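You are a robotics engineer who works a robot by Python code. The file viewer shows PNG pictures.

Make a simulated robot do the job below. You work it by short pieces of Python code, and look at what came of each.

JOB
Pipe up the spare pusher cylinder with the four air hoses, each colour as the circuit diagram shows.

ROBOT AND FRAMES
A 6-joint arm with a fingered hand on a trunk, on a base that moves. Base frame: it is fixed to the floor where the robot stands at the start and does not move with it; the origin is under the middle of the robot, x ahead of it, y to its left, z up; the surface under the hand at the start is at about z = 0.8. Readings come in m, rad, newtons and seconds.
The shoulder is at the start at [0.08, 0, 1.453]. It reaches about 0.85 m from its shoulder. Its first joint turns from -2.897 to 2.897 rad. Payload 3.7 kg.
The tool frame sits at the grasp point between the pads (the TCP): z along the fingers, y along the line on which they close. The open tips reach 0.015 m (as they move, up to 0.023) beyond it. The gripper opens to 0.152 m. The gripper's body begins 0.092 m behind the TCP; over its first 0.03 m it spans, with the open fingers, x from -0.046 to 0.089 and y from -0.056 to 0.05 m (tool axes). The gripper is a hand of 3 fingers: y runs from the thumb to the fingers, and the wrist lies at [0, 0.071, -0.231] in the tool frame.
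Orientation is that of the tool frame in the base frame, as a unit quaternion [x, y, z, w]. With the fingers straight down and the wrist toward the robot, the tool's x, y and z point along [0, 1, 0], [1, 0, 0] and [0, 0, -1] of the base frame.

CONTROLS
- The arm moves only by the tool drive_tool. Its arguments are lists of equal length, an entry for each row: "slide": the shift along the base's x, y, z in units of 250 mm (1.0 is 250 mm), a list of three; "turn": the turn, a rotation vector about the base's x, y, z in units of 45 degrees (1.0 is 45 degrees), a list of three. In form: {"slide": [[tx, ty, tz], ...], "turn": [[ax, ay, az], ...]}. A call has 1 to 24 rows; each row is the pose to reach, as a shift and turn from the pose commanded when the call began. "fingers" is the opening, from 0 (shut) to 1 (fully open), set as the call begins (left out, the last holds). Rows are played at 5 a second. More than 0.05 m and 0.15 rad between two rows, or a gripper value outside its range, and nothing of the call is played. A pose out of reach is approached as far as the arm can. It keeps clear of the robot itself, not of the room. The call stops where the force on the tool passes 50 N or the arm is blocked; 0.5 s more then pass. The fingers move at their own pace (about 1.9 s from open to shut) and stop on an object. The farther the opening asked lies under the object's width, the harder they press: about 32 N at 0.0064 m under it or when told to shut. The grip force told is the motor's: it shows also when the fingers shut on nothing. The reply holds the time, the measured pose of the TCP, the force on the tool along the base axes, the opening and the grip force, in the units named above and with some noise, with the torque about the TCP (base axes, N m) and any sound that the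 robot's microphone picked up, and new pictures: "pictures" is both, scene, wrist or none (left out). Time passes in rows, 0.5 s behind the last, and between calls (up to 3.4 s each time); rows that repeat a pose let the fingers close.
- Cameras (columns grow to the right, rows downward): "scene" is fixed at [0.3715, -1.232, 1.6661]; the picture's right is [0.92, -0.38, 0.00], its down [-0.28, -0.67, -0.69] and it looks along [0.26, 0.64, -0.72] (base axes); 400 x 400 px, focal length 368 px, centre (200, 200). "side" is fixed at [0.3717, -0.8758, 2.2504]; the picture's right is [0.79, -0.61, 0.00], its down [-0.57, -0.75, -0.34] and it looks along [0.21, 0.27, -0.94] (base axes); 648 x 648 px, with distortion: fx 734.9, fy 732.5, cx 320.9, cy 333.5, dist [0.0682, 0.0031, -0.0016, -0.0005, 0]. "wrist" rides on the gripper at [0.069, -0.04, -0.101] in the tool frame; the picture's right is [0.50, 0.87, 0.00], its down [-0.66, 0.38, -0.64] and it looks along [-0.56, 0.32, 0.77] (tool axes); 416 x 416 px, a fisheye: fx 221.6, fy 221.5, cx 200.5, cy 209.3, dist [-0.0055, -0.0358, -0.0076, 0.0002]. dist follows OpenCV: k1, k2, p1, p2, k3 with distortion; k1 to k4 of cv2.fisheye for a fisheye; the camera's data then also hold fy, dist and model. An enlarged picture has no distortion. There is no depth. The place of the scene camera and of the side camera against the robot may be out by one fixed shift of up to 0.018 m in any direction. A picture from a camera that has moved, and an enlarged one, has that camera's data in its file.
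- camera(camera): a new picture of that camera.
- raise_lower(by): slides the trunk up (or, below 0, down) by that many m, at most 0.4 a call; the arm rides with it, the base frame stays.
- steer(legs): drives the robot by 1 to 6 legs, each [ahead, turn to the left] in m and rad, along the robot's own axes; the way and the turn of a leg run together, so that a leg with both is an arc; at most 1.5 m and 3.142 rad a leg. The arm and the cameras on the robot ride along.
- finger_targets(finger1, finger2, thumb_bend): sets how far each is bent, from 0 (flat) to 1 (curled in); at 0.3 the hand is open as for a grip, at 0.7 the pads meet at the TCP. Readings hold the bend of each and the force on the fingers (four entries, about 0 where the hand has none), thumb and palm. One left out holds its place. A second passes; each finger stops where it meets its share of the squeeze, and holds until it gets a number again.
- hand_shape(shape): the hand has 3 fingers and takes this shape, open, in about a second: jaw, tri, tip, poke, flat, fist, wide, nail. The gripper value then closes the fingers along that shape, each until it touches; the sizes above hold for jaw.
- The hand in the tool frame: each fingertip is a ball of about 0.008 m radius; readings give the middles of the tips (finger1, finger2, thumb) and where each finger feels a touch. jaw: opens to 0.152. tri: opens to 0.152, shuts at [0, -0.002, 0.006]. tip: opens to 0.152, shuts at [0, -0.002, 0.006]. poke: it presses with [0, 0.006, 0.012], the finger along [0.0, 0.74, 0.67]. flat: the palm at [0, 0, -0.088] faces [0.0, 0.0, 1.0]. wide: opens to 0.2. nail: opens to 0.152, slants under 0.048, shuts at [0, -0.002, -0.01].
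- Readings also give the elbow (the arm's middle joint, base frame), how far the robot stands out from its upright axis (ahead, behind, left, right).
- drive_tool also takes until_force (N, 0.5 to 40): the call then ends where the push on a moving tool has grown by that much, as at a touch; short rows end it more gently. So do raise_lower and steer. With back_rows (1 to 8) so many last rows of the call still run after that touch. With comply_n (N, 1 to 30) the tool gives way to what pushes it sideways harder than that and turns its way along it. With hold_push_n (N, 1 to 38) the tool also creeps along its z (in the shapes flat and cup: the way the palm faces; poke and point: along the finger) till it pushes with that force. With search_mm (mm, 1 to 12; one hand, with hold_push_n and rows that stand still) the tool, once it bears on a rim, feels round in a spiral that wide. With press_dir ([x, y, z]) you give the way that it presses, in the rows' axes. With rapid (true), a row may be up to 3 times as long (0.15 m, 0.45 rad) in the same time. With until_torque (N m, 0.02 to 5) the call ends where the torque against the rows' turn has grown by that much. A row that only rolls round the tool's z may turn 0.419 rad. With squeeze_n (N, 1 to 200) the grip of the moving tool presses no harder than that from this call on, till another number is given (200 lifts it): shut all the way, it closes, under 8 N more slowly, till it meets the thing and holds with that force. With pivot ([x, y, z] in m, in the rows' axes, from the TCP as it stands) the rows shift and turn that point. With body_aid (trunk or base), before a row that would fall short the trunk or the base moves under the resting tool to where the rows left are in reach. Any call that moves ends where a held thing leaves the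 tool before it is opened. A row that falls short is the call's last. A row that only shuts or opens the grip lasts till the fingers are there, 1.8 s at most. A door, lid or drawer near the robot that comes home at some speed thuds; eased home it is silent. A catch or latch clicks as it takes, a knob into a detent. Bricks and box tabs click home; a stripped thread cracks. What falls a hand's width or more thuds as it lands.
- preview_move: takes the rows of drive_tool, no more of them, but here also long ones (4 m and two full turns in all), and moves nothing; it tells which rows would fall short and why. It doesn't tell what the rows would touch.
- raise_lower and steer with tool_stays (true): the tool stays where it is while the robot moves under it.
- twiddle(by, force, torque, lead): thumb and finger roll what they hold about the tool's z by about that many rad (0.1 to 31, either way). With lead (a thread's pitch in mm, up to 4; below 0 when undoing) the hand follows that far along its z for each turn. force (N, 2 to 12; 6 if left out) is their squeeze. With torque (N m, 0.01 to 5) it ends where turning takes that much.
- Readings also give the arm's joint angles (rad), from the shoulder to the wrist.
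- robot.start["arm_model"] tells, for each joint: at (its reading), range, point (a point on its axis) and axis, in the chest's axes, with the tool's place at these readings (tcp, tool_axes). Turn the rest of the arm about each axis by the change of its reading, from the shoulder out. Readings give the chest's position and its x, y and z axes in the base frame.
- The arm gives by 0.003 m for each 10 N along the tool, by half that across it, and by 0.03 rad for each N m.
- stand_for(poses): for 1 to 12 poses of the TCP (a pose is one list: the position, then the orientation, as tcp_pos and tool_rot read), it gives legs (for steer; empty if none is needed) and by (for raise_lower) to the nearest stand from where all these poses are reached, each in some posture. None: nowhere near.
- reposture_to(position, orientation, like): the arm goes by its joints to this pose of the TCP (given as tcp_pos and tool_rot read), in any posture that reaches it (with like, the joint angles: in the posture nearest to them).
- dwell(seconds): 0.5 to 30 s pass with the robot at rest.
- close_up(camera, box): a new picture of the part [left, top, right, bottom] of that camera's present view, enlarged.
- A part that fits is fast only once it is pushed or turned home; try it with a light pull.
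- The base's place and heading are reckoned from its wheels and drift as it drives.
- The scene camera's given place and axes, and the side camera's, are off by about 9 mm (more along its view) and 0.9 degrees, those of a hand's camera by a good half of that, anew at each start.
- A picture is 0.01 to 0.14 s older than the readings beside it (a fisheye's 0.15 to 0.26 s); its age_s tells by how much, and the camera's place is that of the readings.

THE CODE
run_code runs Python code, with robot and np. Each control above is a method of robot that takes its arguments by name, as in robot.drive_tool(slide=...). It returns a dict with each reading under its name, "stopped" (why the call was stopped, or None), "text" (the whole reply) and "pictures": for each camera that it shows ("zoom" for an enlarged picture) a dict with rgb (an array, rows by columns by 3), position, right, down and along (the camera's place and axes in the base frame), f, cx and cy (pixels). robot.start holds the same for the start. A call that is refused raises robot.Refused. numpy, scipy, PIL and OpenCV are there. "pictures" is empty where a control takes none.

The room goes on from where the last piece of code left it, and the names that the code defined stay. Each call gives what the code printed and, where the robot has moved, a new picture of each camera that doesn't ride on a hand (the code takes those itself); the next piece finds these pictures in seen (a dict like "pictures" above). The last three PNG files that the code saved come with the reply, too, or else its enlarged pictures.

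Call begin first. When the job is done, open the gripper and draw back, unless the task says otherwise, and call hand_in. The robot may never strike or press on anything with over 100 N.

Request:
begin()

```text
The code runs in /workdir/runs/start0.
time: 0.0
tcp_pos: [0.4929, -0.343, 1.1025]
tool_rot: [0.707, 0.707, 0.0, 0.0]
ft_force: [0.7, 0.2, 0.3]
ft_torque: [0.01, 0.01, -0.01]
opening: 0.1519
gripper_force: 0.1
shape: jaw
bend: [0.3, 0.3, 0.3]
finger forces: [0.2, 0.0, 0.0, 0.0, 0.0, 0.1]
fingertips: [[0.0729, 0.0422, 0.0065], [-0.0734, 0.0414, 0.0056], [-0.0005, -0.0846, 0.0058]]
joint angles: [0.616, 1.354, 0.0, 0.04, -0.414, -1.963, -0.663]
elbow: [0.3585, -0.1981, 1.4152]
trunk travel left (down, up): [-0.813, 0.027]
robot x, y, heading: [-0.0006, -0.0031, 0.005]
stands out: [0.625, 0.268, 0.304, 0.428]
chest position: [0.001, -0.0004, 1.4524]
chest axes: [[1.0, 0.0, 0.0], [0.0, 1.0, 0.0001], [0.0, -0.0001, 1.0]]
at 0 s; pictures: scene, side
```

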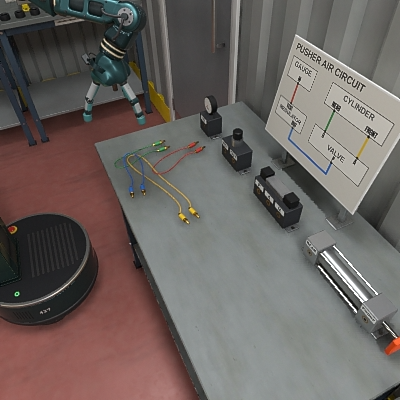

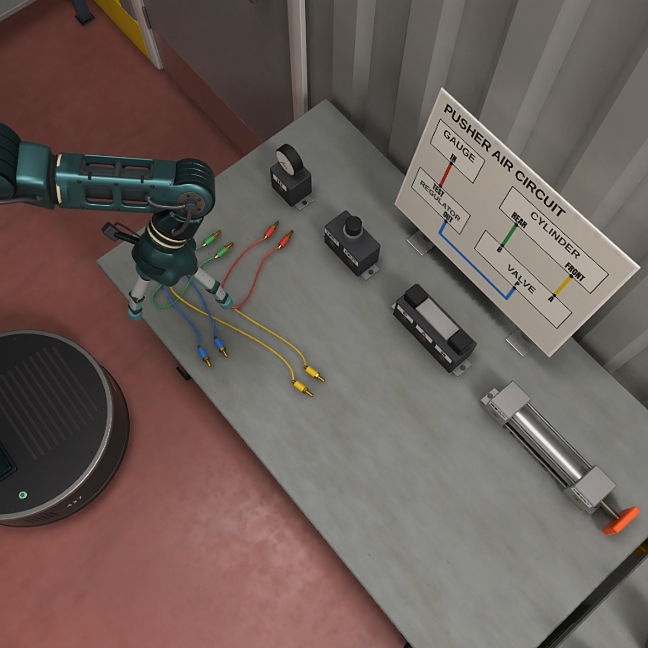

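```python
import pprint, time
from PIL import Image
print(robot.start.keys())
for k,v in robot.start.items():
    if k!='pictures': print(k, v)
for k,v in robot.start['pictures'].items():
    print(k, {a:b for a,b in v.items() if a!='rgb'})
def save(p,name):
    Image.fromarray(p['rgb']).save(name)
r=robot.close_up(camera='side',box=[380,80,648,360]); save(r['pictures']['zoom'],'a.png')
print(r['text'])
r=robot.close_up(camera='side',box=[130,200,350,420]); save(r['pictures']['zoom'],'b.png')
r=robot.camera(camera='wrist'); save(r['pictures']['wrist'],'c.png')
print({a:b for a,b in r['pictures']['wrist'].items() if a!='rgb'})
```

```text
dict_keys(['stopped', 'text', 'time', 'tcp_pos', 'tool_rot', 'ft_force', 'ft_torque', 'opening', 'gripper_force', 'shape', 'bend', 'finger forces', 'fingertips', 'joint angles', 'elbow', 'trunk travel left (down, up)', 'robot x, y, heading', 'stands out', 'chest position', 'chest axes', 'pictures', 'arm_model'])
stopped None
text time: 0.0
tcp_pos: [0.4929, -0.343, 1.1025]
tool_rot: [0.707, 0.707, 0.0, 0.0]
ft_force: [0.7, 0.2, 0.3]
ft_torque: [0.01, 0.01, -0.01]
opening: 0.1519
gripper_force: 0.1
shape: jaw
bend: [0.3, 0.3, 0.3]
finger forces: [0.2, 0.0, 0.0, 0.0, 0.0, 0.1]
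fingertips: [[0.0729, 0.0422, 0.0065], [-0.0734, 0.0414, 0.0056], [-0.0005, -0.0846, 0.0058]]
joint angles: [0.616, 1.354, 0.0, 0.04, -0.414, -1.963, -0.663]
elbow: [0.3585, -0.1981, 1.4152]
trunk travel left (down, up): [-0.813, 0.027]
robot x, y, heading: [-0.0006, -0.0031, 0.005]
stands out: [0.625, 0.268, 0.304, 0.428]
chest position: [0.001, -0.0004, 1.4524]
chest axes: [[1.0, 0.0, 0.0], [0.0, 1.0, 0.0001], [0.0, -0.0001, 1.0]]
time 0.0
tcp_pos [0.4929, -0.343, 1.1025]
tool_rot [0.707, 0.707, 0.0, 0.0]
ft_force [0.7, 0.2, 0.3]
ft_torque [0.01, 0.01, -0.01]
opening 0.1519
gripper_force 0.1
shape jaw
bend [0.3, 0.3, 0.3]
finger forces [0.2, 0.0, 0.0, 0.0, 0.0, 0.1]
fingertips [[0.0729, 0.0422, 0.0065], [-0.0734, 0.0414, 0.0056], [-0.0005, -0.0846, 0.0058]]
joint angles [0.616, 1.354, 0.0, 0.04, -0.414, -1.963, -0.663]
elbow [0.3585, -0.1981, 1.4152]
trunk travel left (down, up) [-0.813, 0.027]
robot x, y, heading [-0.0006, -0.0031, 0.005]
stands out [0.625, 0.268, 0.304, 0.428]
chest position [0.001, -0.0004, 1.4524]
chest axes [[1.0, 0.0, 0.0], [0.0, 1.0, 0.0001], [0.0, -0.0001, 1.0]]
arm_model {'at': [0.61662, 1.35438, 0.0, 0.03997, -0.41399, -1.96315, -0.66392], 'range': [[-2.86234, 2.86234], [-1.15192, 2.16421], [0.0, 0.0], [0.03491, 2.56563], [-2.86234, 2.86234], [-2.00713, 0.95993], [-3.00197, 3.00197]], 'point': [[0.0799, 0.0002, 0.0983], [0.0799, 0.0002, 0.0001], [0.1615, -0.0576, -0.0219], [0.358, -0.1969, -0.0389], [0.4203, -0.241, -0.0881], [0.5632, -0.3424, -0.1193], [0.5182, -0.3424, -0.1729]], 'axis': [[0.0, -0.0001, -1.0], [-0.5783, -0.8158, 0.0001], [0.0, 0.0, 0.0], [-0.5783, -0.8158, 0.0001], [0.8032, -0.5693, -0.1754], [-0.4718, -0.7877, 0.3961], [-0.6432, 0.0002, -0.7657]], 'slides': [False, False, False, False, False, False, False], 'tcp': [0.4924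, -0.3423, -0.3499], 'tool_axes': [[0.0, 1.0, 0.0002], [1.0, 0.0, -0.0005], [-0.0005, 0.0002, -1.0]]}
scene {'position': array([ 0.3715, -1.232 ,  1.6661]), 'right': array([ 0.9245, -0.3811,  0.    ]), 'down': array([-0.2761, -0.6699, -0.6892]), 'along': array([ 0.2627,  0.6372, -0.7245]), 'f': 368.5, 'cx': 200.0, 'cy': 200.0, 'age_s': 0.097}
wrist {'position': array([ 0.452, -0.274,  1.204]), 'right': array([ 8.667e-01,  4.989e-01, -5.000e-04]), 'down': array([ 0.3823, -0.6636,  0.643 ]), 'along': array([ 0.3204, -0.5576, -0.7659]), 'f': 221.6, 'cx': 200.5, 'cy': 209.3, 'fy': 221.5, 'dist': array([-0.0055, -0.0358, -0.0076,  0.0002]), 'model': 'fisheye', 'age_s': 0.178}
side {'position': array([ 0.3717, -0.8758,  2.2504]), 'right': array([ 0.7942, -0.6077,  0.    ]), 'down': array([-0.5715, -0.7469, -0.3398]), 'along': array([ 0.2065,  0.2699, -0.9405]), 'f': 734.9, 'cx': 320.9, 'cy': 333.5, 'fy': 732.5, 'dist': array([ 0.0682,  0.0031, -0.0016, -0.0005,  0.    ]), 'model': 'radial', 'age_s': 0.107}
2.33 times; it has an f, cx and cy of its own
{'position': array([ 0.452, -0.274,  1.204]), 'right': array([ 8.667e-01,  4.989e-01, -5.000e-04]), 'down': array([ 0.3823, -0.6636,  0.643 ]), 'along': array([ 0.3204, -0.5576, -0.7659]), 'f': 221.6, 'cx': 200.5, 'cy': 209.3, 'fy': 221.5, 'dist': array([-0.0055, -0.0358, -0.0076,  0.0002]), 'model': 'fisheye', 'age_s': 0.178}
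at 0 s; pictures: a.png, b.png, c.png
```

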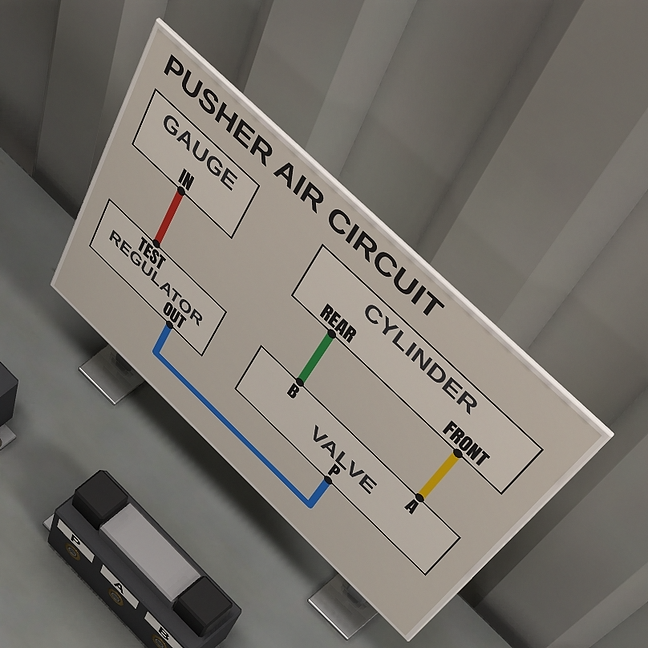

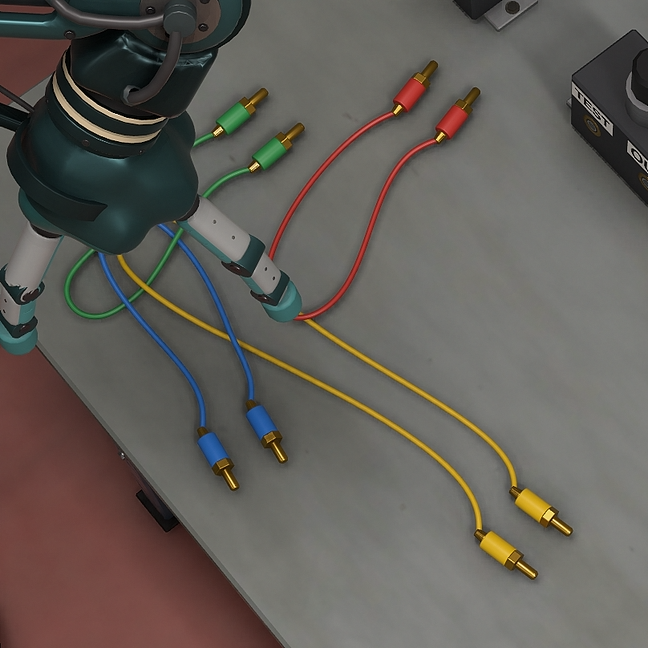

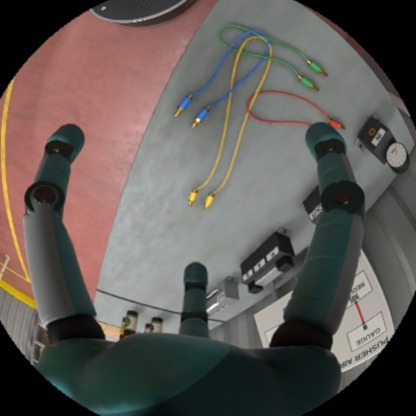

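```python
r=robot.close_up(camera='side',box=[250,130,400,280]); save(r['pictures']['zoom'],'a.png')
r=robot.close_up(camera='side',box=[380,270,490,380]); save(r['pictures']['zoom'],'b.png')
r=robot.close_up(camera='side',box=[470,370,648,548]); save(r['pictures']['zoom'],'c.png')
```

```text
at 0 s; pictures: a.png, b.png, c.png
```

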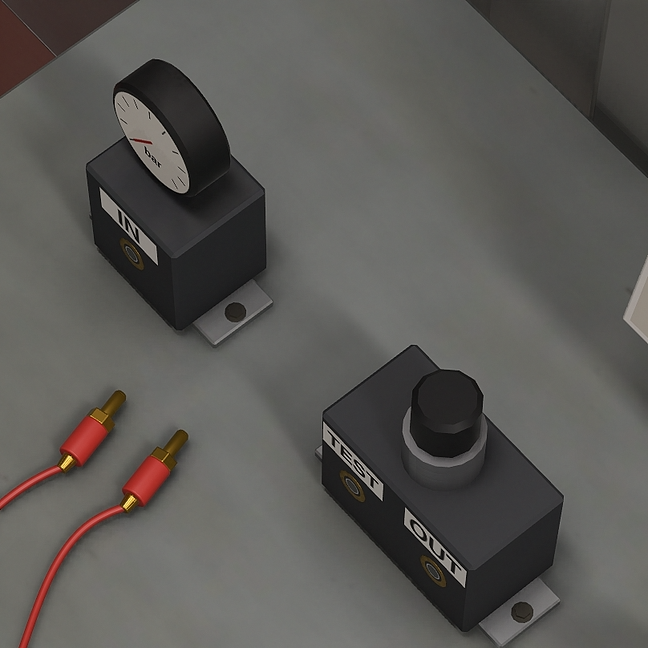

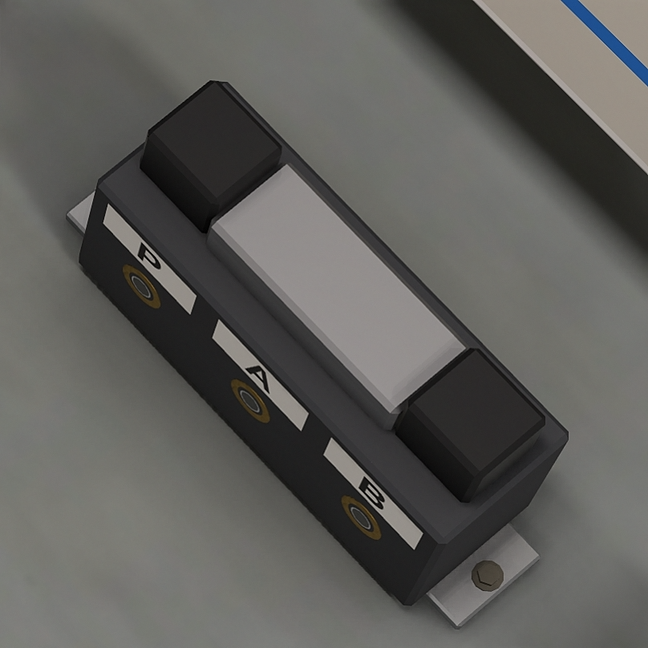

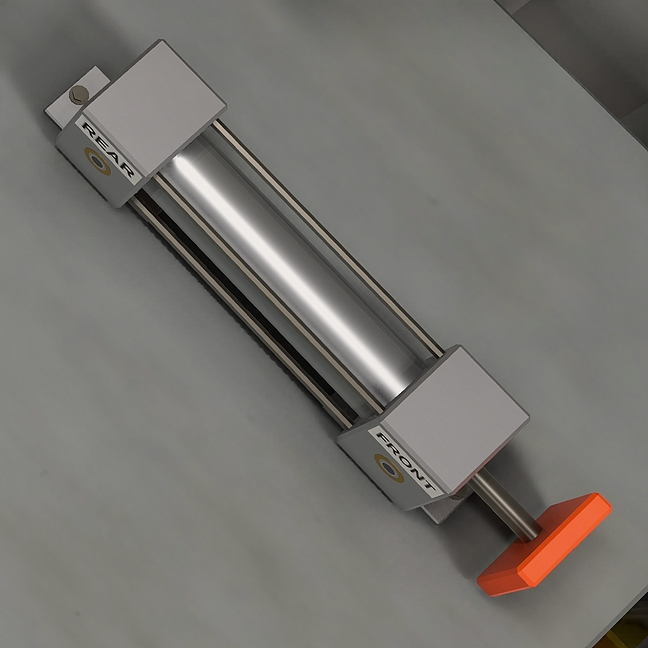

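```python
r=robot.close_up(camera='scene',box=[180,85,270,175]); save(r['pictures']['zoom'],'a.png')
r=robot.close_up(camera='scene',box=[240,160,310,230]); save(r['pictures']['zoom'],'b.png')
r=robot.close_up(camera='scene',box=[285,225,400,340]); save(r['pictures']['zoom'],'c.png')
```

```text
at 0 s; pictures: a.png, b.png, c.png
```

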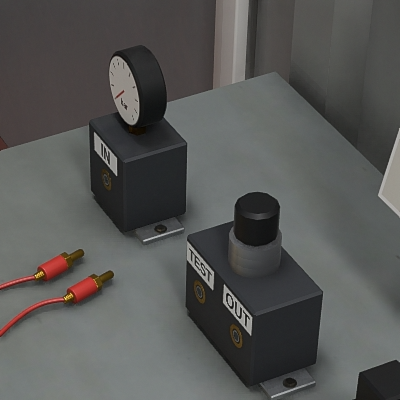

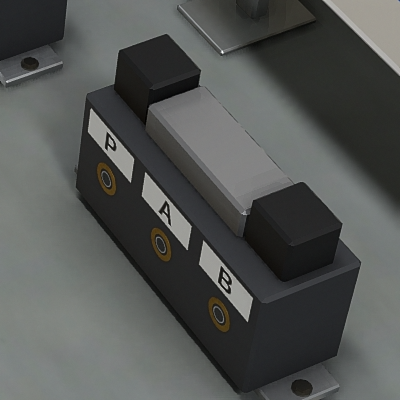

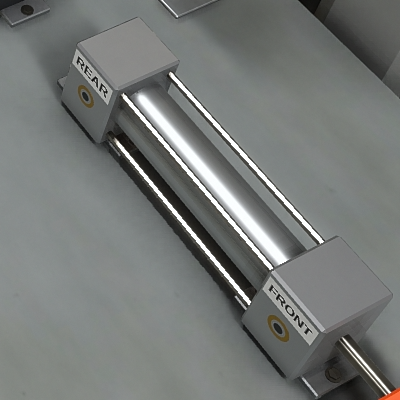

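```python
import cv2
from scipy.spatial.transform import Rotation as Rot
np.set_printoptions(precision=4,suppress=True,linewidth=150)
def ray(p,u,v):
    fx=p['f']; fy=p.get('fy',fx)
    K=np.array([[fx,0,p['cx']],[0,fy,p['cy']],[0,0,1.]])
    pt=np.array([[[u,v]]],float)
    if p.get('model')=='fisheye':
        x,y=cv2.fisheye.undistortPoints(pt,K,np.array(p['dist'],float))[0,0]
    elif p.get('model')=='radial':
        x,y=cv2.undistortPoints(pt,K,np.array(p['dist'],float))[0,0]
    else:
        x,y=(u-p['cx'])/fx,(v-p['cy'])/fy
    d=x*np.array(p['right'])+y*np.array(p['down'])+np.array(p['along'])
    return np.array(p['position'],float),d/np.linalg.norm(d)
def proj(p,X):
    X=np.atleast_2d(X).astype(float)
    fx=p['f']; fy=p.get('fy',fx)
    K=np.array([[fx,0,p['cx']],[0,fy,p['cy']],[0,0,1.]])
    c=(X-p['position'])@np.array([p['right'],p['down'],p['along']]).T
    if p.get('model')=='fisheye':
        return cv2.fisheye.projectPoints(c[None],np.zeros(3),np.zeros(3),K,np.array(p['dist'],float))[0][0]
    if p.get('model')=='radial':
        return cv2.projectPoints(c,np.zeros(3),np.zeros(3),K,np.array(p['dist'],float))[0][:,0]
    return np.stack([c[:,0]/c[:,2]*fx+p['cx'],c[:,1]/c[:,2]*fy+p['cy']],1)
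def onz(p,u,v,z):
    o,d=ray(p,u,v); return o+d*(z-o[2])/d[2]
def tri(rays):
    A=np.zeros((3,3));b=np.zeros(3)
    for o,d in rays:
        M=np.eye(3)-np.outer(d,d);A+=M;b+=M@o
    X=np.linalg.solve(A,b)
    return X,[round(float(np.linalg.norm(np.cross(X-o,d))),4) for o,d in rays]
Z={}
for k,(c,b) in dict(s1=('side',[250,130,400,280]),s2=('side',[380,270,490,380]),s3=('side',[470,370,648,548]),c1=('scene',[180,85,270,175]),c2=('scene',[240,160,310,230]),c3=('scene',[285,225,400,340]),s4=('side',[130,200,350,420]),c4=('scene',[105,125,215,235])).items():
    Z[k]=robot.close_up(camera=c,box=b)['pictures']['zoom']
print({a:b for a,b in Z['s1'].items() if a!='rgb'})
obs={'IN':(('s1',131,253),('c1',106,180)),'TEST':(('s1',351,486),('c1',199,292)),'OUT':(('s1',432,571),('c1',236,335)),
'P':(('s2',141,286),('c2',106,179)),'A':(('s2',250,401),('c2',161,244)),'B':(('s2',361,517),('c2',218,314)),
'REAR':(('s3',97,161),('c3',86,96)),'FRONT':(('s3',389,468),('c3',278,328)),
'redtip1':(('s1',121,394),('c1',81,253)),'redtip2':(('s1',184,433),('c1',112,275)),
'bolt1':(('s1',235,312),('c1',161,229)),'bolt2':(('s1',522,611),('c1',290,382)),'bolt3':(('s2',487,575),('c2',301,387))}
P0={}
for k,o in obs.items():
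    P0[k],e=tri([ray(Z[a],u,v) for a,u,v in o]); print(k,P0[k],e)
save(Z['c4'],'a.png')
```

```text
{'position': array([ 0.3717, -0.8758,  2.2504]), 'right': array([ 0.7942, -0.6077,  0.    ]), 'down': array([-0.5715, -0.7469, -0.3398]), 'along': array([ 0.2065,  0.2699, -0.9405]), 'f': 3179.2, 'cx': 306.2, 'cy': 878.7, 'age_s': 0.107}
IN [ 0.8228 -0.1535  0.8457] [0.0086, 0.0086]
TEST [ 0.8289 -0.3275  0.8516] [0.0085, 0.0085]
OUT [ 0.8308 -0.3891  0.8552] [0.0085, 0.0085]
P [ 0.8374 -0.5556  0.8594] [0.0078, 0.0078]
A [ 0.839  -0.6114  0.8626] [0.0078, 0.0078]
B [ 0.8409 -0.6663  0.8644] [0.0074, 0.0074]
REAR [ 0.8458 -0.8161  0.8713] [0.0073, 0.0073]
FRONT [ 0.8506 -1.023   0.8836] [0.0059, 0.0059]
redtip1 [ 0.7805 -0.1997  0.813 ] [0.0088, 0.0088]
redtip2 [ 0.7928 -0.2373  0.8133] [0.009, 0.009]
bolt1 [ 0.8542 -0.1991  0.8166] [0.0092, 0.0092]
bolt2 [ 0.8626 -0.4224  0.8242] [0.0086, 0.0086]
bolt3 [ 0.8716 -0.7043  0.8351] [0.0077, 0.0077]
at 0 s; pictures: a.png
```

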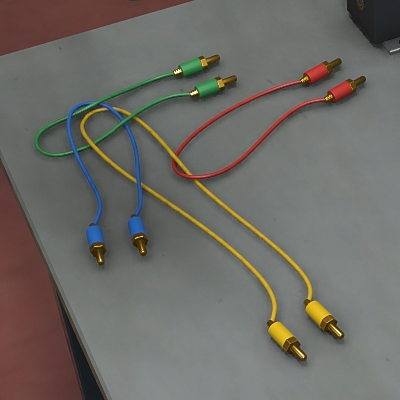

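```python
def hold(n=2,**kw):
    return robot.drive_tool(slide=[[0,0,0]]*n,turn=[[0,0,0]]*n,**kw)
for sh in ['jaw','tip','nail']:
    robot.hand_shape(shape=sh)
    for f in [0.4,0.25,0.15,0.1,0.05,0.0]:
        r=hold(6,fingers=f)
        print(sh,f,r['opening'],r['bend'],r['fingertips'],r['gripper_force'])
        if f==0.1:
            save(robot.camera(camera='wrist')['pictures']['wrist'],sh+'.png')
print(r['text'])
```

```text
jaw 0.4 0.0598 [0.54, 0.54, 0.54] [[0.0331, 0.019, 0.0059], [-0.0334, 0.0194, 0.0062], [0.0, -0.0392, 0.0062]] 0.0
jaw 0.25 0.0379 [0.6, 0.6, 0.6] [[0.0227, 0.0139, 0.006], [-0.0227, 0.0142, 0.006], [-0.0003, -0.0271, 0.0063]] 0.0
jaw 0.15 0.0231 [0.64, 0.64, 0.64] [[0.0174, 0.0094, 0.0062], [-0.0172, 0.0093, 0.0061], [0.0, -0.019, 0.0057]] 0.1
jaw 0.1 0.0156 [0.66, 0.66, 0.66] [[0.0136, 0.008, 0.006], [-0.0142, 0.0079, 0.0065], [0.0001, -0.0155, 0.0057]] 0.1
jaw 0.05 0.0089 [0.68, 0.68, 0.67] [[0.01, 0.0062, 0.0063], [-0.0101, 0.006, 0.006], [-0.0004, -0.0121, 0.0054]] 0.1
jaw 0.0 0.0 [0.71, 0.71, 0.7] [[0.0053, 0.0032, 0.006], [-0.0046, 0.0024, 0.0065], [-0.0007, -0.0059, 0.0066]] 32.3
tip 0.4 0.0604 [0.54, 0.54, 0.54] [[0.0327, 0.0188, 0.0065], [-0.0325, 0.0187, 0.0068], [-0.0002, -0.039, 0.0064]] 0.0
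tip 0.25 0.0378 [0.6, 0.6, 0.6] [[0.0228, 0.0141, 0.006], [-0.0226, 0.0143, 0.0059], [0.0001, -0.0271, 0.0061]] 0.0
tip 0.15 0.0215 [0.64, 0.64, 0.64] [[0.017, 0.01, 0.006], [-0.0164, 0.0106, 0.0061], [0.0005, -0.0201, 0.0056]] 0.0
tip 0.1 0.0149 [0.66, 0.66, 0.66] [[0.014, 0.008, 0.0065], [-0.0137, 0.0081, 0.0058], [0.0, -0.0159, 0.0066]] 0.0
tip 0.05 0.0078 [0.68, 0.68, 0.68] [[0.0102, 0.0058, 0.0063], [-0.0102, 0.0057, 0.0058], [-0.0004, -0.0124, 0.0057]] 0.1
tip 0.0 0.0 [0.71, 0.71, 0.7] [[0.0046, 0.0022, 0.0045], [-0.0058, 0.0032, 0.0049], [0.0001, -0.0058, 0.0054]] 32.3
nail 0.4 0.0601 [0.56, 0.56, 0.46] [[0.0335, 0.0183, -0.0007], [-0.0327, 0.0184, -0.0013], [-0.0001, -0.0396, -0.0015]] 0.0
nail 0.25 0.0376 [0.65, 0.65, 0.51] [[0.0231, 0.0141, -0.009], [-0.0238, 0.0137, -0.0093], [-0.0003, -0.027, -0.01]] 0.1
nail 0.15 0.0219 [0.7, 0.7, 0.56] [[0.0164, 0.0099, -0.0099], [-0.0176, 0.0097, -0.0104], [0.0005, -0.0197, -0.0098]] 0.1
nail 0.1 0.0155 [0.72, 0.72, 0.58] [[0.014, 0.008, -0.0097], [-0.0147, 0.0088, -0.0095], [0.0002, -0.0166, -0.01]] 0.0
nail 0.05 0.0072 [0.73, 0.73, 0.6] [[0.0101, 0.0057, -0.0091], [-0.0106, 0.0061, -0.0094], [0.0, -0.0111, -0.0102]] 0.0
nail 0.0 0.0 [0.76, 0.76, 0.89] [[0.0057, 0.0033, -0.0099], [-0.0055, 0.003, -0.0095], [-0.0003, -0.0059, -0.0111]] 32.0
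time: 39.3
tcp_pos: [0.4929, -0.343, 1.1025]
tool_rot: [0.707, 0.707, 0.0, 0.0]
ft_force: [-1.4, -0.3, 0.7]
mean force: [-0.18, 0.07, 0.11]
ft_torque: [0.02, -0.04, -0.03]
opening: 0.0
gripper_force: 32.0
shape: nail
bend: [0.76, 0.76, 0.89]
finger forces: [0.1, 0.0, 0.0, 0.0, 0.1, 0.0]
fingertips: [[0.0057, 0.0033, -0.0099], [-0.0055, 0.003, -0.0095], [-0.0003, -0.0059, -0.0111]]
joint angles: [0.616, 1.354, 0.0, 0.04, -0.414, -1.963, -0.663]
elbow: [0.3585, -0.1981, 1.4152]
joints allow a turn about the tool's z of: [0.0, 0.0]
trunk travel left (down, up): [-0.813, 0.027]
robot x, y, heading: [-0.0006, -0.0031, 0.005]
stands out: [0.625, 0.268, 0.304, 0.403]
chest position: [0.001, -0.0004, 1.4524]
chest axes: [[1.0, 0.0, -0.0001], [0.0, 1.0, 0.0001], [0.0001, -0.0001, 1.0]]
at 39 s; pictures: scene, side, jaw.png, tip.png, nail.png
```

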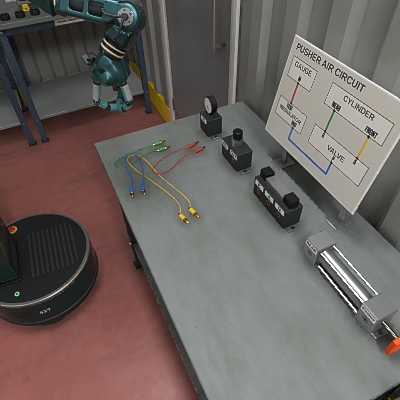

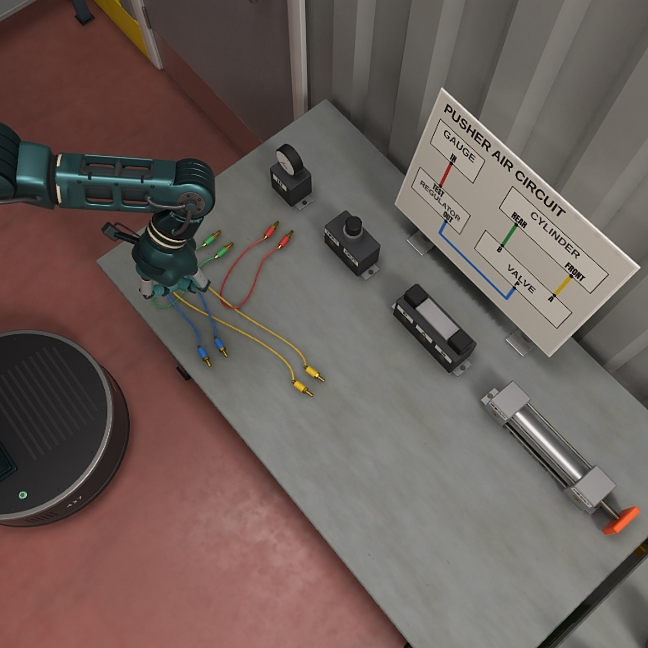

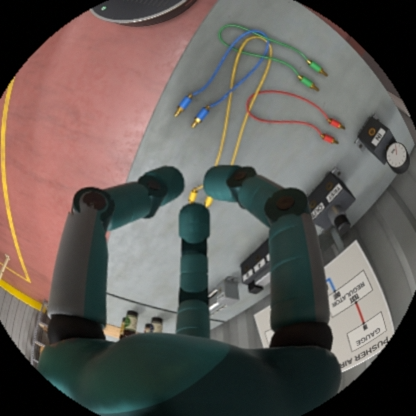

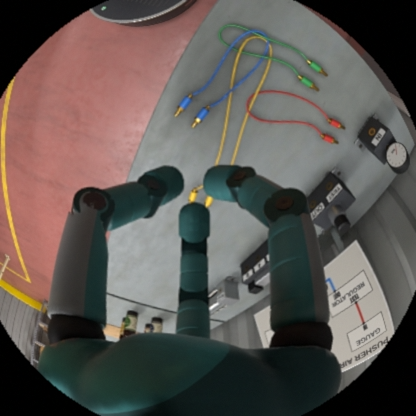

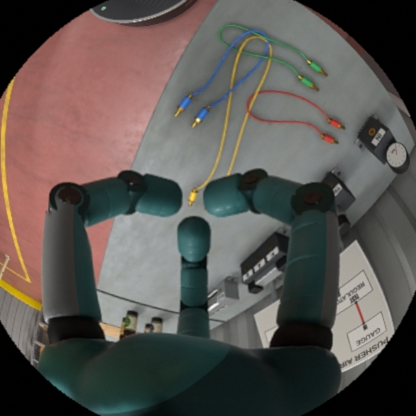

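```python
robot.hand_shape(shape='jaw')
hold(6,fingers=0.3)
for t in [(0.68,0.68,0.55),(0.70,0.70,0.55),(0.70,0.70,0.62),(0.72,0.72,0.55)]:
    r=robot.finger_targets(finger1=t[0],finger2=t[1],thumb_bend=t[2])
    print(t,r['opening'],r['bend'],r['fingertips'],r['gripper_force'],r['finger forces'])
r=robot.finger_targets(finger1=0.69,finger2=0.69,thumb_bend=0.6)
print(r['text'])
S=robot.start['pictures']['side']; C=robot.start['pictures']['scene']
for uv in [(97,262),(412,646),(327,99),(647,410),(647,535),(540,646)]: print('side',uv,onz(S,*uv,0.8))
for uv in [(95,144),(207,399),(243,102)]: print('scene',uv,onz(C,*uv,0.8))
for n,uv in dict(g1=(233,118),g2=(270,153),r1=(410,95),r2=(453,122),b1=(213,449),b2=(262,421),y1=(498,549),y2=(532,505)).items(): print(n,onz(Z['s4'],*uv,0.808))
for uv in [(128,420),(60,340),(20,526),(0,330),(100,495)]: print('base',onz(S,*uv,0.25))
save(robot.close_up(camera='scene',box=[70,20,160,130])['pictures']['zoom'],'a.png')
save(robot.close_up(camera='scene',box=[0,150,200,350])['pictures']['zoom'],'b.png')
save(robot.close_up(camera='wrist',box=[160,10,350,200])['pictures']['zoom'],'c.png')
```

```text
(0.68, 0.68, 0.55) 0.0288 [0.68, 0.68, 0.55] [[0.0107, 0.0059, 0.0056], [-0.0114, 0.0055, 0.0059], [0.0005, -0.0358, 0.006]] 0.1 [0.0, 0.0, 0.1, 0.0, 0.0, 0.0]
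(0.7, 0.7, 0.55) 0.0269 [0.69, 0.7, 0.55] [[0.0076, 0.0048, 0.0059], [-0.0075, 0.0042, 0.006], [0.0005, -0.0358, 0.006]] 0.1 [0.0, 0.1, 0.0, 0.0, 0.0, 0.0]
(0.7, 0.7, 0.62) 0.0144 [0.69, 0.7, 0.62] [[0.0076, 0.0048, 0.0059], [-0.0075, 0.0042, 0.006], [0.0003, -0.0235, 0.0064]] 0.0 [0.0, 0.1, 0.0, 0.0, 0.0, 0.0]
(0.72, 0.72, 0.55) 0.0259 [0.7, 0.71, 0.55] [[0.0078, 0.0044, 0.0047], [-0.0065, 0.0035, 0.0044], [0.0009, -0.0363, 0.0063]] 0.1 [0.0, 0.1, 0.0, 0.1, 0.0, 0.0]
time: 48.0
tcp_pos: [0.4929, -0.343, 1.1025]
tool_rot: [0.707, 0.707, 0.0, 0.0]
ft_force: [0.3, -0.2, 0.4]
mean force: [-0.15, 0.04, -0.16]
ft_torque: [-0.01, 0.04, 0.03]
opening: 0.0188
gripper_force: 0.1
shape: fingers
bend: [0.69, 0.69, 0.6]
finger forces: [0.1, 0.0, 0.1, 0.0, 0.0, 0.0]
fingertips: [[0.008, 0.0044, 0.0065], [-0.0091, 0.0046, 0.0063], [0.0005, -0.0281, 0.0058]]
joint angles: [0.616, 1.354, 0.0, 0.04, -0.414, -1.963, -0.663]
elbow: [0.3585, -0.1981, 1.4152]
trunk travel left (down, up): [-0.813, 0.027]
robot x, y, heading: [-0.0006, -0.0031, 0.005]
stands out: [0.625, 0.268, 0.304, 0.396]
chest position: [0.001, -0.0004, 1.4524]
chest axes: [[1.0, 0.0, 0.0], [0.0, 1.0, 0.0001], [0.0, -0.0001, 1.0]]
side (97, 262) [ 0.4063 -0.0354  0.8   ]
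side (412, 646) [ 0.4556 -1.0361  0.8   ]
side (327, 99) [ 1.0589 -0.0014  0.8   ]
side (647, 410) [ 1.1081 -0.9851  0.8   ]
side (647, 535) [ 0.9312 -1.1535  0.8   ]
side (540, 646) [ 0.6387 -1.1733  0.8   ]
scene (95, 144) [ 0.4291 -0.0475  0.8   ]
scene (207, 399) [ 0.4751 -1.0202  0.8   ]
scene (243, 102) [1.082  0.0016 0.8   ]
g1 [ 0.6269 -0.1415  0.808 ]
g2 [ 0.6323 -0.1819  0.808 ]
r1 [ 0.7427 -0.206   0.808 ]
r2 [ 0.7549 -0.2436  0.808 ]
b1 [ 0.4689 -0.3469  0.808 ]
b2 [ 0.5081 -0.3507  0.808 ]
y1 [ 0.5842 -0.5269  0.808 ]
y2 [ 0.6221 -0.5159  0.808 ]
base [ 0.233  -0.1807  0.25  ]
base [0.2062 0.1355 0.25  ]
base [-0.1374 -0.2509  0.25  ]
base [0.088 0.264 0.25 ]
base [ 0.0661 -0.309   0.25  ]
at 48 s; pictures: scene, side, a.png, b.png, c.png
```

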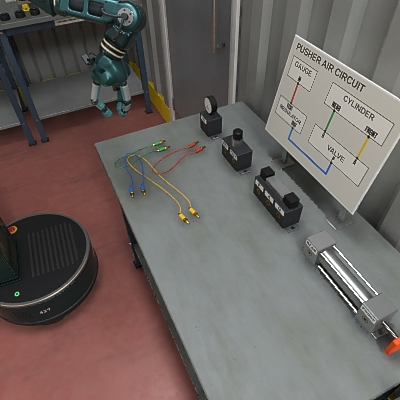

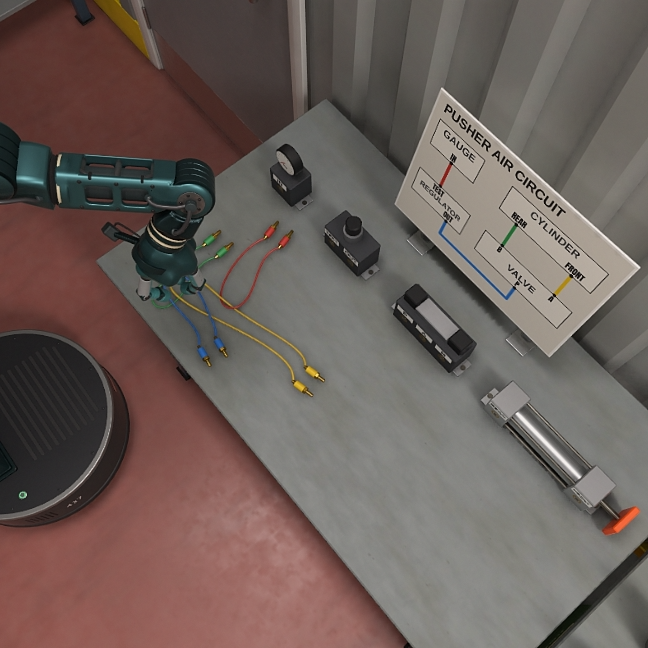

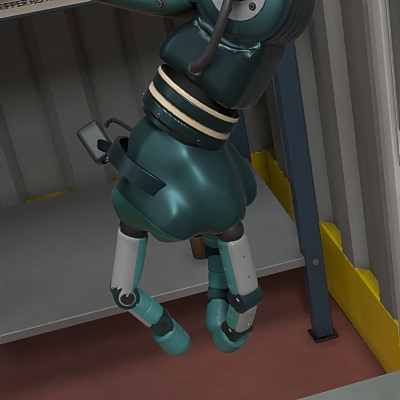

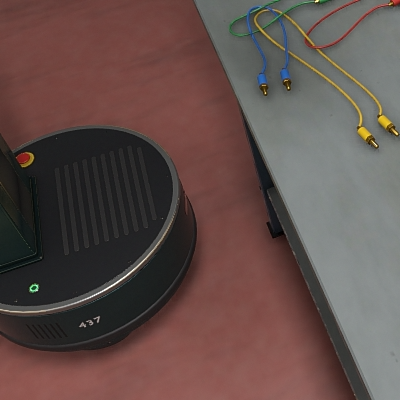

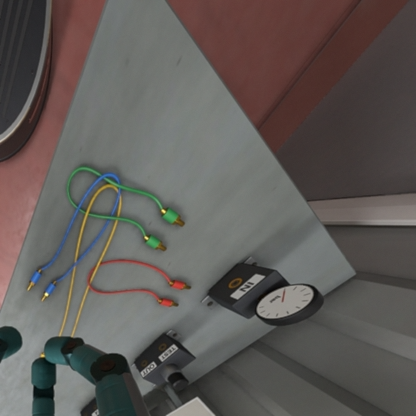

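```python
from scipy.optimize import least_squares
AM=robot.start['arm_model']
qa=np.array(AM['at']); RG=np.array(AM['range']); PT=np.array(AM['point']); AX=np.array(AM['axis'])
IDX=[0,1,3,4,5,6]
Rt0=np.array(AM['tool_axes']).T; pt0=np.array(AM['tcp'])
def fk(q):
    R=np.eye(3);t=np.zeros(3);pts=[]
    for i in IDX:
        pts.append(R@PT[i]+t)
        Ri=Rot.from_rotvec(AX[i]/np.linalg.norm(AX[i])*(q[i]-qa[i])).as_matrix()
        t=R@(PT[i]-Ri@PT[i])+t; R=R@Ri
    return R@pt0+t,R@Rt0,pts
def Rz(a): return Rot.from_rotvec([0,0,a]).as_matrix()
def ik(p,R,base,q0=None,n=8):
    # base=(x,y,heading,chest z)
    B=Rz(base[2]); pc=B.T@(np.array(p)-[base[0],base[1],base[3]]); Rc=B.T@R
    def f(x):
        q=np.zeros(7);q[IDX]=x;a,b,_=fk(q)
        return np.r_[a-pc,0.2*Rot.from_matrix(b@Rc.T).as_rotvec()]
    sols=[];rng=np.random.default_rng(0)
    for k in range(n):
        x0=np.clip(np.array(q0)[IDX],RG[IDX,0]+1e-3,RG[IDX,1]-1e-3) if (k==0 and q0 is not None) else rng.uniform(RG[IDX,0],RG[IDX,1])
        s=least_squares(f,x0,bounds=(RG[IDX,0],RG[IDX,1]),max_nfev=60)
        if np.linalg.norm(s.fun)<1e-3:
            q=np.zeros(7);q[IDX]=s.x
            if not any(np.abs(q-z).max()<0.05 for z in sols): sols.append(q)
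    return sols
def margin(q): return np.minimum(q-RG[:,0],RG[:,1]-q)[IDX].min()
def Rgrip(yaw,th):
    # plug points along yaw; tool y to the plug's left; fingers lean forward by th
    z=np.array([np.sin(th),0,-np.cos(th)]);y=np.array([0,1.,0]);x=np.cross(y,z)
    return Rz(yaw)@np.stack([x,y,z],1)
D=np.deg2rad
for cz in [1.15,1.3]:
  base=(0.11,-0.27,0,cz); print('chest',cz)
  for n,p,yaw in [('IN',(0.80,-0.14,0.84),3),('OUT',(0.81,-0.38,0.84),3),('P',(0.815,-0.545,0.84),3),('red',(0.745,-0.2,0.81),10),('green',(0.63,-0.14,0.81),0),('blue',(0.48,-0.35,0.81),-95),('yel',(0.6,-0.52,0.81),-80)]:
    s=ik(p,Rgrip(D(yaw),D(27)),base,n=10)
    print(n,[(np.round(q[IDX],2).tolist(),round(margin(q),2)) for q in s])
```

```text
chest 1.15
IN [([-0.37, 0.89, 1.13, -0.82, -1.75, -1.35], np.float64(0.25))]
OUT [([0.09, 0.81, 1.3, -0.63, -1.55, -1.71], np.float64(0.46))]
P [([0.39, 0.97, 0.97, -0.47, -1.26, -1.85], np.float64(0.75))]
red [([-0.27, 0.61, 1.59, -0.75, -1.74, -1.61], np.float64(0.27))]
green []
blue []
yel []
chest 1.3
IN [([-0.37, 0.86, 0.63, -0.82, -1.38, -0.96], np.float64(0.6))]
OUT [([0.09, 0.72, 0.91, -0.69, -1.16, -1.41], np.float64(0.84))]
P []
red [([-0.27, 0.49, 1.21, -0.76, -1.38, -1.28], np.float64(0.63))]
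green [([-0.54, 0.28, 1.55, -0.84, -1.78, -1.06], np.float64(0.23))]
blue []
yel []
at 48 s; pictures: none, as the robot has not moved
```

```python
# map: plug at origin pointing +x; shoulder at (dx,dy,dz) ; best joint margin (joint1 free by heading)
th=D(27)
for dz in [0.3,0.4,0.5,0.6]:
    print('dz',dz,' cols dy=',np.round(np.arange(-0.6,0.61,0.1),1))
    for dx in np.arange(-0.7,0.21,0.1):
        row=[]
        for dy in np.arange(-0.6,0.61,0.1):
            w=np.array([-0.1,0.07,0.21])-[dx,dy,dz]
            if np.linalg.norm(w)>0.62: row.append('  . ');continue
            h=np.arctan2(w[1],w[0])
            base=(dx-0.08*np.cos(h),dy-0.08*np.sin(h),h,dz)
            s=ik((0,0,0),Rgrip(0,th),base,q0=[0,0.7,0,1.1,-0.6,-1.3,-1.4],n=3)
            row.append('%4.2f'%max(margin(q) for q in s) if s else '  - ')
        print('%5.1f'%dx,' '.join(row))
```

```text
dz 0.3  cols dy= [-0.6 -0.5 -0.4 -0.3 -0.2 -0.1 -0.   0.1  0.2  0.3  0.4  0.5  0.6]
 -0.7   .    .    .    .    .    .  0.24 0.42   .    .    .    .    . 
 -0.6   .    .    .    .  0.19 0.19 0.25 0.35 0.48 0.67 0.45   .    . 
 -0.5   .    .    .    -    -    -  0.05 0.15 0.28 0.44 0.64 0.66   . 
 -0.4   .    .    -    -    -    -    -  0.01 0.13 0.28 0.46 0.63   - 
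 -0.3   .    -    -    -    -    -    -    -  0.01 0.16 0.34 0.48 0.38
 -0.2   .    -    -    -    -    -    -    -    -  0.06 0.24 0.34 0.24
 -0.1   .    -    -    -    -    -    -    -    -    -  0.18 0.19 0.08
 -0.0   .    -    -    -    -    -    -    -    -    -  0.11 0.03   - 
  0.1   .    -    -    -    -    -    -    -    -    -    -    -  0.02
  0.2   .    .    -    -    -    -    -    -    -    -    -  0.08   - 
dz 0.4  cols dy= [-0.6 -0.5 -0.4 -0.3 -0.2 -0.1 -0.   0.1  0.2  0.3  0.4  0.5  0.6]
 -0.7   .    .    .    .    .    .    .    .    .    .    .    .    . 
 -0.6   .    .    .    .  0.43 0.39 0.46 0.58 0.73 0.81   .    .    . 
 -0.5   .    .    .  0.14 0.10 0.16 0.27 0.40 0.55 0.71 0.92   -    . 
 -0.4   .    .  0.01   -    -    -  0.14 0.31 0.47 0.60 0.75 0.65   . 
 -0.3   .    .    -    -    -    -  0.05 0.10 0.21 0.43 0.56 0.46 0.33
 -0.2   .    -    -    -    -    -    -    -  0.01 0.25 0.36 0.27 0.15
 -0.1   .  0.00   -    -    -    -    -    -    -  0.15 0.13 0.08   - 
 -0.0   .    -    -    -    -    -    -    -    -    -    -    -    - 
  0.1   .    .    -    -    -    -    -    -    -    -  0.01 0.04 0.25
  0.2   .    .    -    -    -    -    -    -    -  0.14 0.21 0.28   . 
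dz 0.5  cols dy= [-0.6 -0.5 -0.4 -0.3 -0.2 -0.1 -0.   0.1  0.2  0.3  0.4  0.5  0.6]
 -0.7   .    .    .    .    .    .    .    .    .    .    .    .    . 
 -0.6   .    .    .    .    .  0.48 0.74 0.84 0.67   .    .    .    . 
 -0.5   .    .    .    -  0.34 0.40 0.52 0.68 0.85 1.03 0.64   .    . 
 -0.4   .    .    .  0.12 0.12 0.23 0.41 0.62 0.78 0.94 0.83 0.54   . 
 -0.3   .    .  0.04   -    -  0.06 0.34 0.41 0.50 0.70 0.58 0.43   . 
 -0.2   .    .    -    -    -    -  0.20 0.24 0.33 0.42 0.29 0.18   - 
 -0.1   .    .    -    -    -    -    -    -    -  0.00   -    -  0.11
 -0.0   .    .    -    -    -    -    -    -    -    -  0.00 0.03   - 
  0.1   .    .    -    -    -    -    -    -    -    -  0.23 0.27   . 
  0.2   .    .    .    -    -    -    -    -    -  0.38 0.45 0.43   . 
dz 0.6  cols dy= [-0.6 -0.5 -0.4 -0.3 -0.2 -0.1 -0.   0.1  0.2  0.3  0.4  0.5  0.6]
 -0.7   .    .    .    .    .    .    .    .    .    .    .    .    . 
 -0.6   .    .    .    .    .    .    .    .    .    .    .    .    . 
 -0.5   .    .    .    .    .  0.70 0.81 0.98 0.88 0.41   .    .    . 
 -0.4   .    .    .    -  0.40 0.49 0.68 0.91 1.12 1.13 0.64   .    . 
 -0.3   .    .    .  0.21 0.18 0.32 0.60 0.80 0.89 0.86 0.60   -    . 
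 -0.2   .    .    -  0.01   -  0.10 0.45 0.60 0.73 0.37 0.18   -    . 
 -0.1   .    .    -    -    -    -    -    -    -    -    -  0.10   . 
 -0.0   .    .    -    -    -    -    -    -    -    -    -  0.41   . 
  0.1   .    .    .    -    -    -    -    -    -    -  0.52   -    . 
  0.2   .    .    .    -    -    -    -    -    -    -    -    .    .
at 48 s; pictures: none, as the robot has not moved
```

```python
print('foot',onz(S,183,373,0.0),onz(C,137.5,264,0.0),tri([ray(S,183,373),ray(C,137.5,264)]))
last=r
def upd(r):
    global last
    last=r
    if r.get('stopped'): print('STOPPED:',r['stopped'])
    for l in r['text'].split('\n'):
        if 'sound' in l.lower() or 'heard' in l.lower(): print(l)
    return r
def pose(r=None):
    r=r or last
    return np.array(r['tcp_pos']),Rot.from_quat(r['tool_rot']).as_matrix()
def rows(dp,rv,step=0.03,ast=0.1):
    n=int(max(1,np.ceil(np.linalg.norm(dp)/step),np.ceil(np.linalg.norm(rv)/ast)))
    return n
def rel(dp,rv=(0,0,0),step=0.03,ast=0.1,tail=1,**kw):
    dp=np.array(dp,float);rv=np.array(rv,float)
    n=rows(dp,rv,step,ast); m=int(np.ceil(n/(24-tail))); n=int(np.ceil(n/m))
    for j in range(m):
        fr=[(i+1)/n/m for i in range(n)]+[1/m]*(tail if j==m-1 else 0)
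        r=upd(robot.drive_tool(slide=[(dp*f/0.25).tolist() for f in fr],turn=[(rv*f/(np.pi/4)).tolist() for f in fr],**kw))
        if r['stopped']: break
    return r
def goto(p,R=None,check=True,**kw):
    p0,R0=pose()
    dp=np.array(p)-p0; rv=Rot.from_matrix(R@R0.T).as_rotvec() if R is not None else np.zeros(3)
    r=rel(dp,rv,**kw)
    p1,R1=pose()
    e=np.linalg.norm(p1-p); ea=np.linalg.norm(Rot.from_matrix(R@R1.T).as_rotvec()) if R is not None else 0
    if check and (e>0.002 or ea>0.015): print('goto err',p1-p,round(ea,3),r['joint angles'])
    return r
def prev(p,R,n=12):
    p0,R0=pose()
    dp=np.array(p)-p0; rv=Rot.from_matrix(R@R0.T).as_rotvec()
    fr=[(i+1)/n for i in range(n)]
    return robot.preview_move(slide=[(dp*f/0.25).tolist() for f in fr],turn=[(rv*f/(np.pi/4)).tolist() for f in fr])['text']
r=upd(robot.steer(legs=[[0,-0.59],[0.14,0]]))
print(r['text'])
print(prev((0.60,-0.25,1.05),Rgrip(0,D(27))))
```

```text
foot [ 0.4353 -0.0698  0.    ] [ 0.4859 -0.0765  0.    ] (array([ 0.4606, -0.0727, -0.0006]), [0.0255, 0.0255])
time: 51.5
tcp_pos: [0.338, -0.6346, 1.1011]
tool_rot: [0.881, 0.473, -0.001, -0.001]
ft_force: [-0.2, 0.3, 0.4]
ft_torque: [0.01, 0.0, -0.02]
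opening: 0.0188
gripper_force: 0.1
shape: fingers
bend: [0.69, 0.69, 0.6]
finger forces: [0.0, 0.0, 0.0, 0.0, 0.0, 0.1]
fingertips: [[0.008, 0.0044, 0.0065], [-0.0091, 0.0046, 0.0063], [0.0005, -0.0281, 0.0058]]
joint angles: [0.616, 1.354, 0.0, 0.04, -0.414, -1.963, -0.663]
elbow: [0.3041, -0.4402, 1.4127]
trunk travel left (down, up): [-0.813, 0.027]
robot x, y, heading: [0.1183, -0.0803, -0.586]
stands out: [0.626, 0.268, 0.304, 0.396]
chest position: [0.1153, -0.0778, 1.4523]
chest axes: [[0.8336, -0.5524, -0.0004], [0.5524, 0.8336, 0.0001], [0.0003, -0.0003, 1.0]]
would fall short: row 1, 2, 3, 4, 5, 6, 7, 8, 9, 10, 11, 12 (row 1: joint 3 at its end (1 is at the shoulder); short by 0.038 m and 0.175 rad; another posture of the arm reaches the last pose; with body_aid the robot looks for a place from which the rows are in reach)
fingertips at the last pose, as now bent (base frame): [[0.595, -0.245, 1.042], [0.61, -0.245, 1.05], [0.602, -0.278, 1.046]]
at 52 s; pictures: scene, side
```

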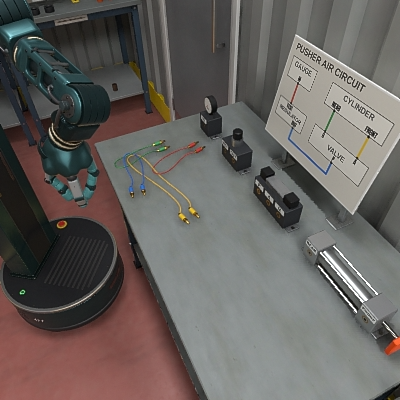

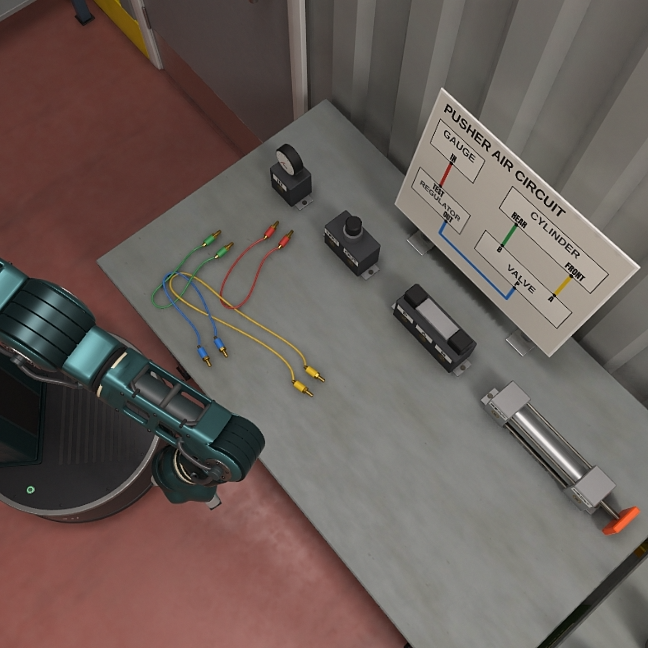

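```python
def curbase():
    c=last['chest position'];ax=np.array(last['chest axes'])
    return (c[0],c[1],np.arctan2(ax[0][1],ax[0][0]),c[2])
def fkw(q,base=None):
    base=base or curbase();B=Rz(base[2]);o=np.array([base[0],base[1],base[3]])
    p,R,pts=fk(np.array(q,float));return B@p+o,B@R,[B@x+o for x in pts]
print(fkw(last['joint angles'])[0],last['tcp_pos'])
def jplan(p,R,base=None,q0=None):
    q0=np.array(q0 if q0 is not None else last['joint angles'],float)
    s=ik(p,R,base or curbase(),q0=q0,n=6)
    if not s: return None
    return min(s,key=lambda q:np.abs(q-q0).sum())
def jpath(q1,n=12):
    q0=np.array(last['joint angles'],float)
    return [fkw(q0+(q1-q0)*(i+1)/n)[:2] for i in range(n)]
def play(path,**kw):
    # path: list of absolute poses; split into calls
    i=0
    while i<len(path):
        p0,R0=pose(); ch=path[i:i+22]; i+=22
        if i>=len(path): ch=ch+[ch[-1]]
        r=upd(robot.drive_tool(slide=[((p-p0)/0.25).tolist() for p,R in ch],turn=[(Rot.from_matrix(R@R0.T).as_rotvec()/(np.pi/4)).tolist() for p,R in ch],**kw))
        if r['stopped']: break
    return r
q1=jplan((0.60,-0.25,1.08),Rgrip(0,D(27))); print(q1)
for p,R in jpath(q1,8): print(p,R[:,2])
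Z['h0']=robot.close_up(camera='side',box=[140,210,340,410])['pictures']['zoom'];save(Z['h0'],'a.png')
save(robot.close_up(camera='side',box=[145,245,255,355])['pictures']['zoom'],'b.png')
```

```text
[ 0.3369 -0.635   1.1022] [0.338, -0.6346, 1.1011]
[-0.4037  0.2167  0.      2.1326 -0.614  -1.7246 -1.8753]
[ 0.4169 -0.6305  1.0791] [ 0.0859 -0.049  -0.9951]
[ 0.4903 -0.6052  1.0616] [ 0.1689 -0.0714 -0.983 ]
[ 0.5519 -0.5622  1.0499] [ 0.2421 -0.0727 -0.9675]
[ 0.5979 -0.5058  1.0439] [ 0.3025 -0.0604 -0.9512]
[ 0.6259 -0.441   1.0438] [ 0.3502 -0.0419 -0.9357]
[ 0.6349 -0.3734  1.0496] [ 0.3883 -0.0233 -0.9212]
[ 0.6257 -0.3081  1.0616] [ 0.4212 -0.0089 -0.9069]
[ 0.6  -0.25  1.08] [ 0.454 -0.    -0.891]
at 52 s; pictures: a.png, b.png
```

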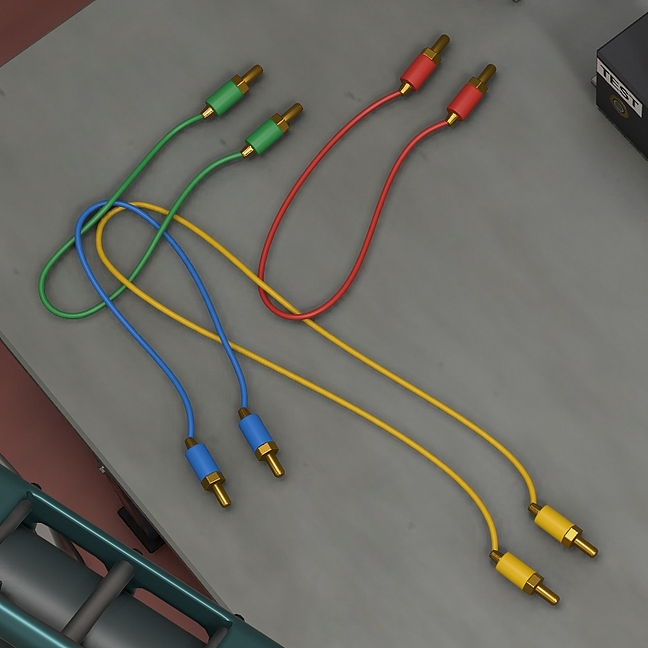

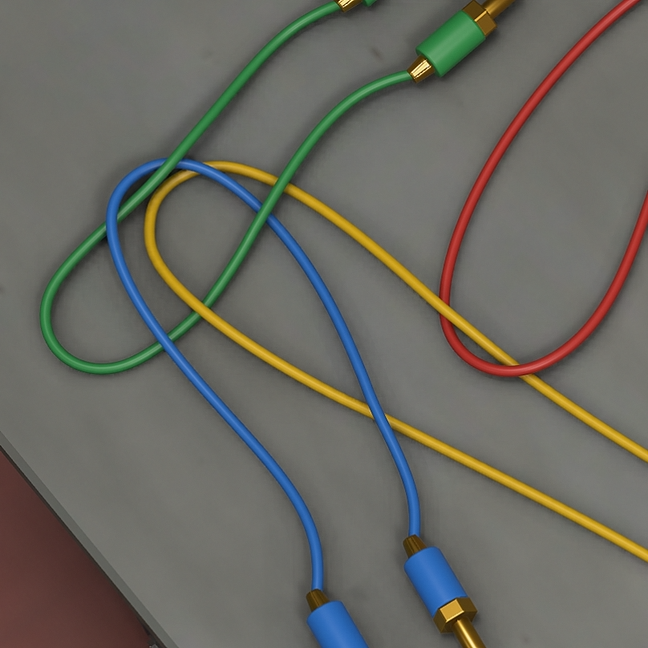

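```python
r=play(jpath(q1,22)); print(r['tcp_pos'],r['tool_rot'],r['joint angles'],r['chest position'])
r=upd(robot.raise_lower(by=-0.13)); print(r['tcp_pos'],r['joint angles'],r['chest position'])
def wpic():
    r=robot.camera(camera='wrist'); return r['pictures']['wrist']
def big(p,name,s=2):
    Image.fromarray(p['rgb']).resize((p['rgb'].shape[1]*s,p['rgb'].shape[0]*s),Image.BICUBIC).save(name)
r=robot.camera(camera='wrist');print(r.keys());w=r['pictures']['wrist'];big(w,'a.png')
```

```text
[0.5992, -0.2491, 1.0801] [-0.002, 0.972, 0.001, 0.234] [-0.401, 0.211, 0.0, 2.138, -0.607, -1.721, -1.876] [0.1176, -0.0782, 1.4545]
[0.5991, -0.2496, 0.9518] [-0.4, 0.213, 0.0, 2.14, -0.607, -1.724, -1.878] [0.1157, -0.078, 1.3236]
dict_keys(['stopped', 'text', 'taken', 'pictures'])
at 59 s; pictures: scene, side, a.png
```

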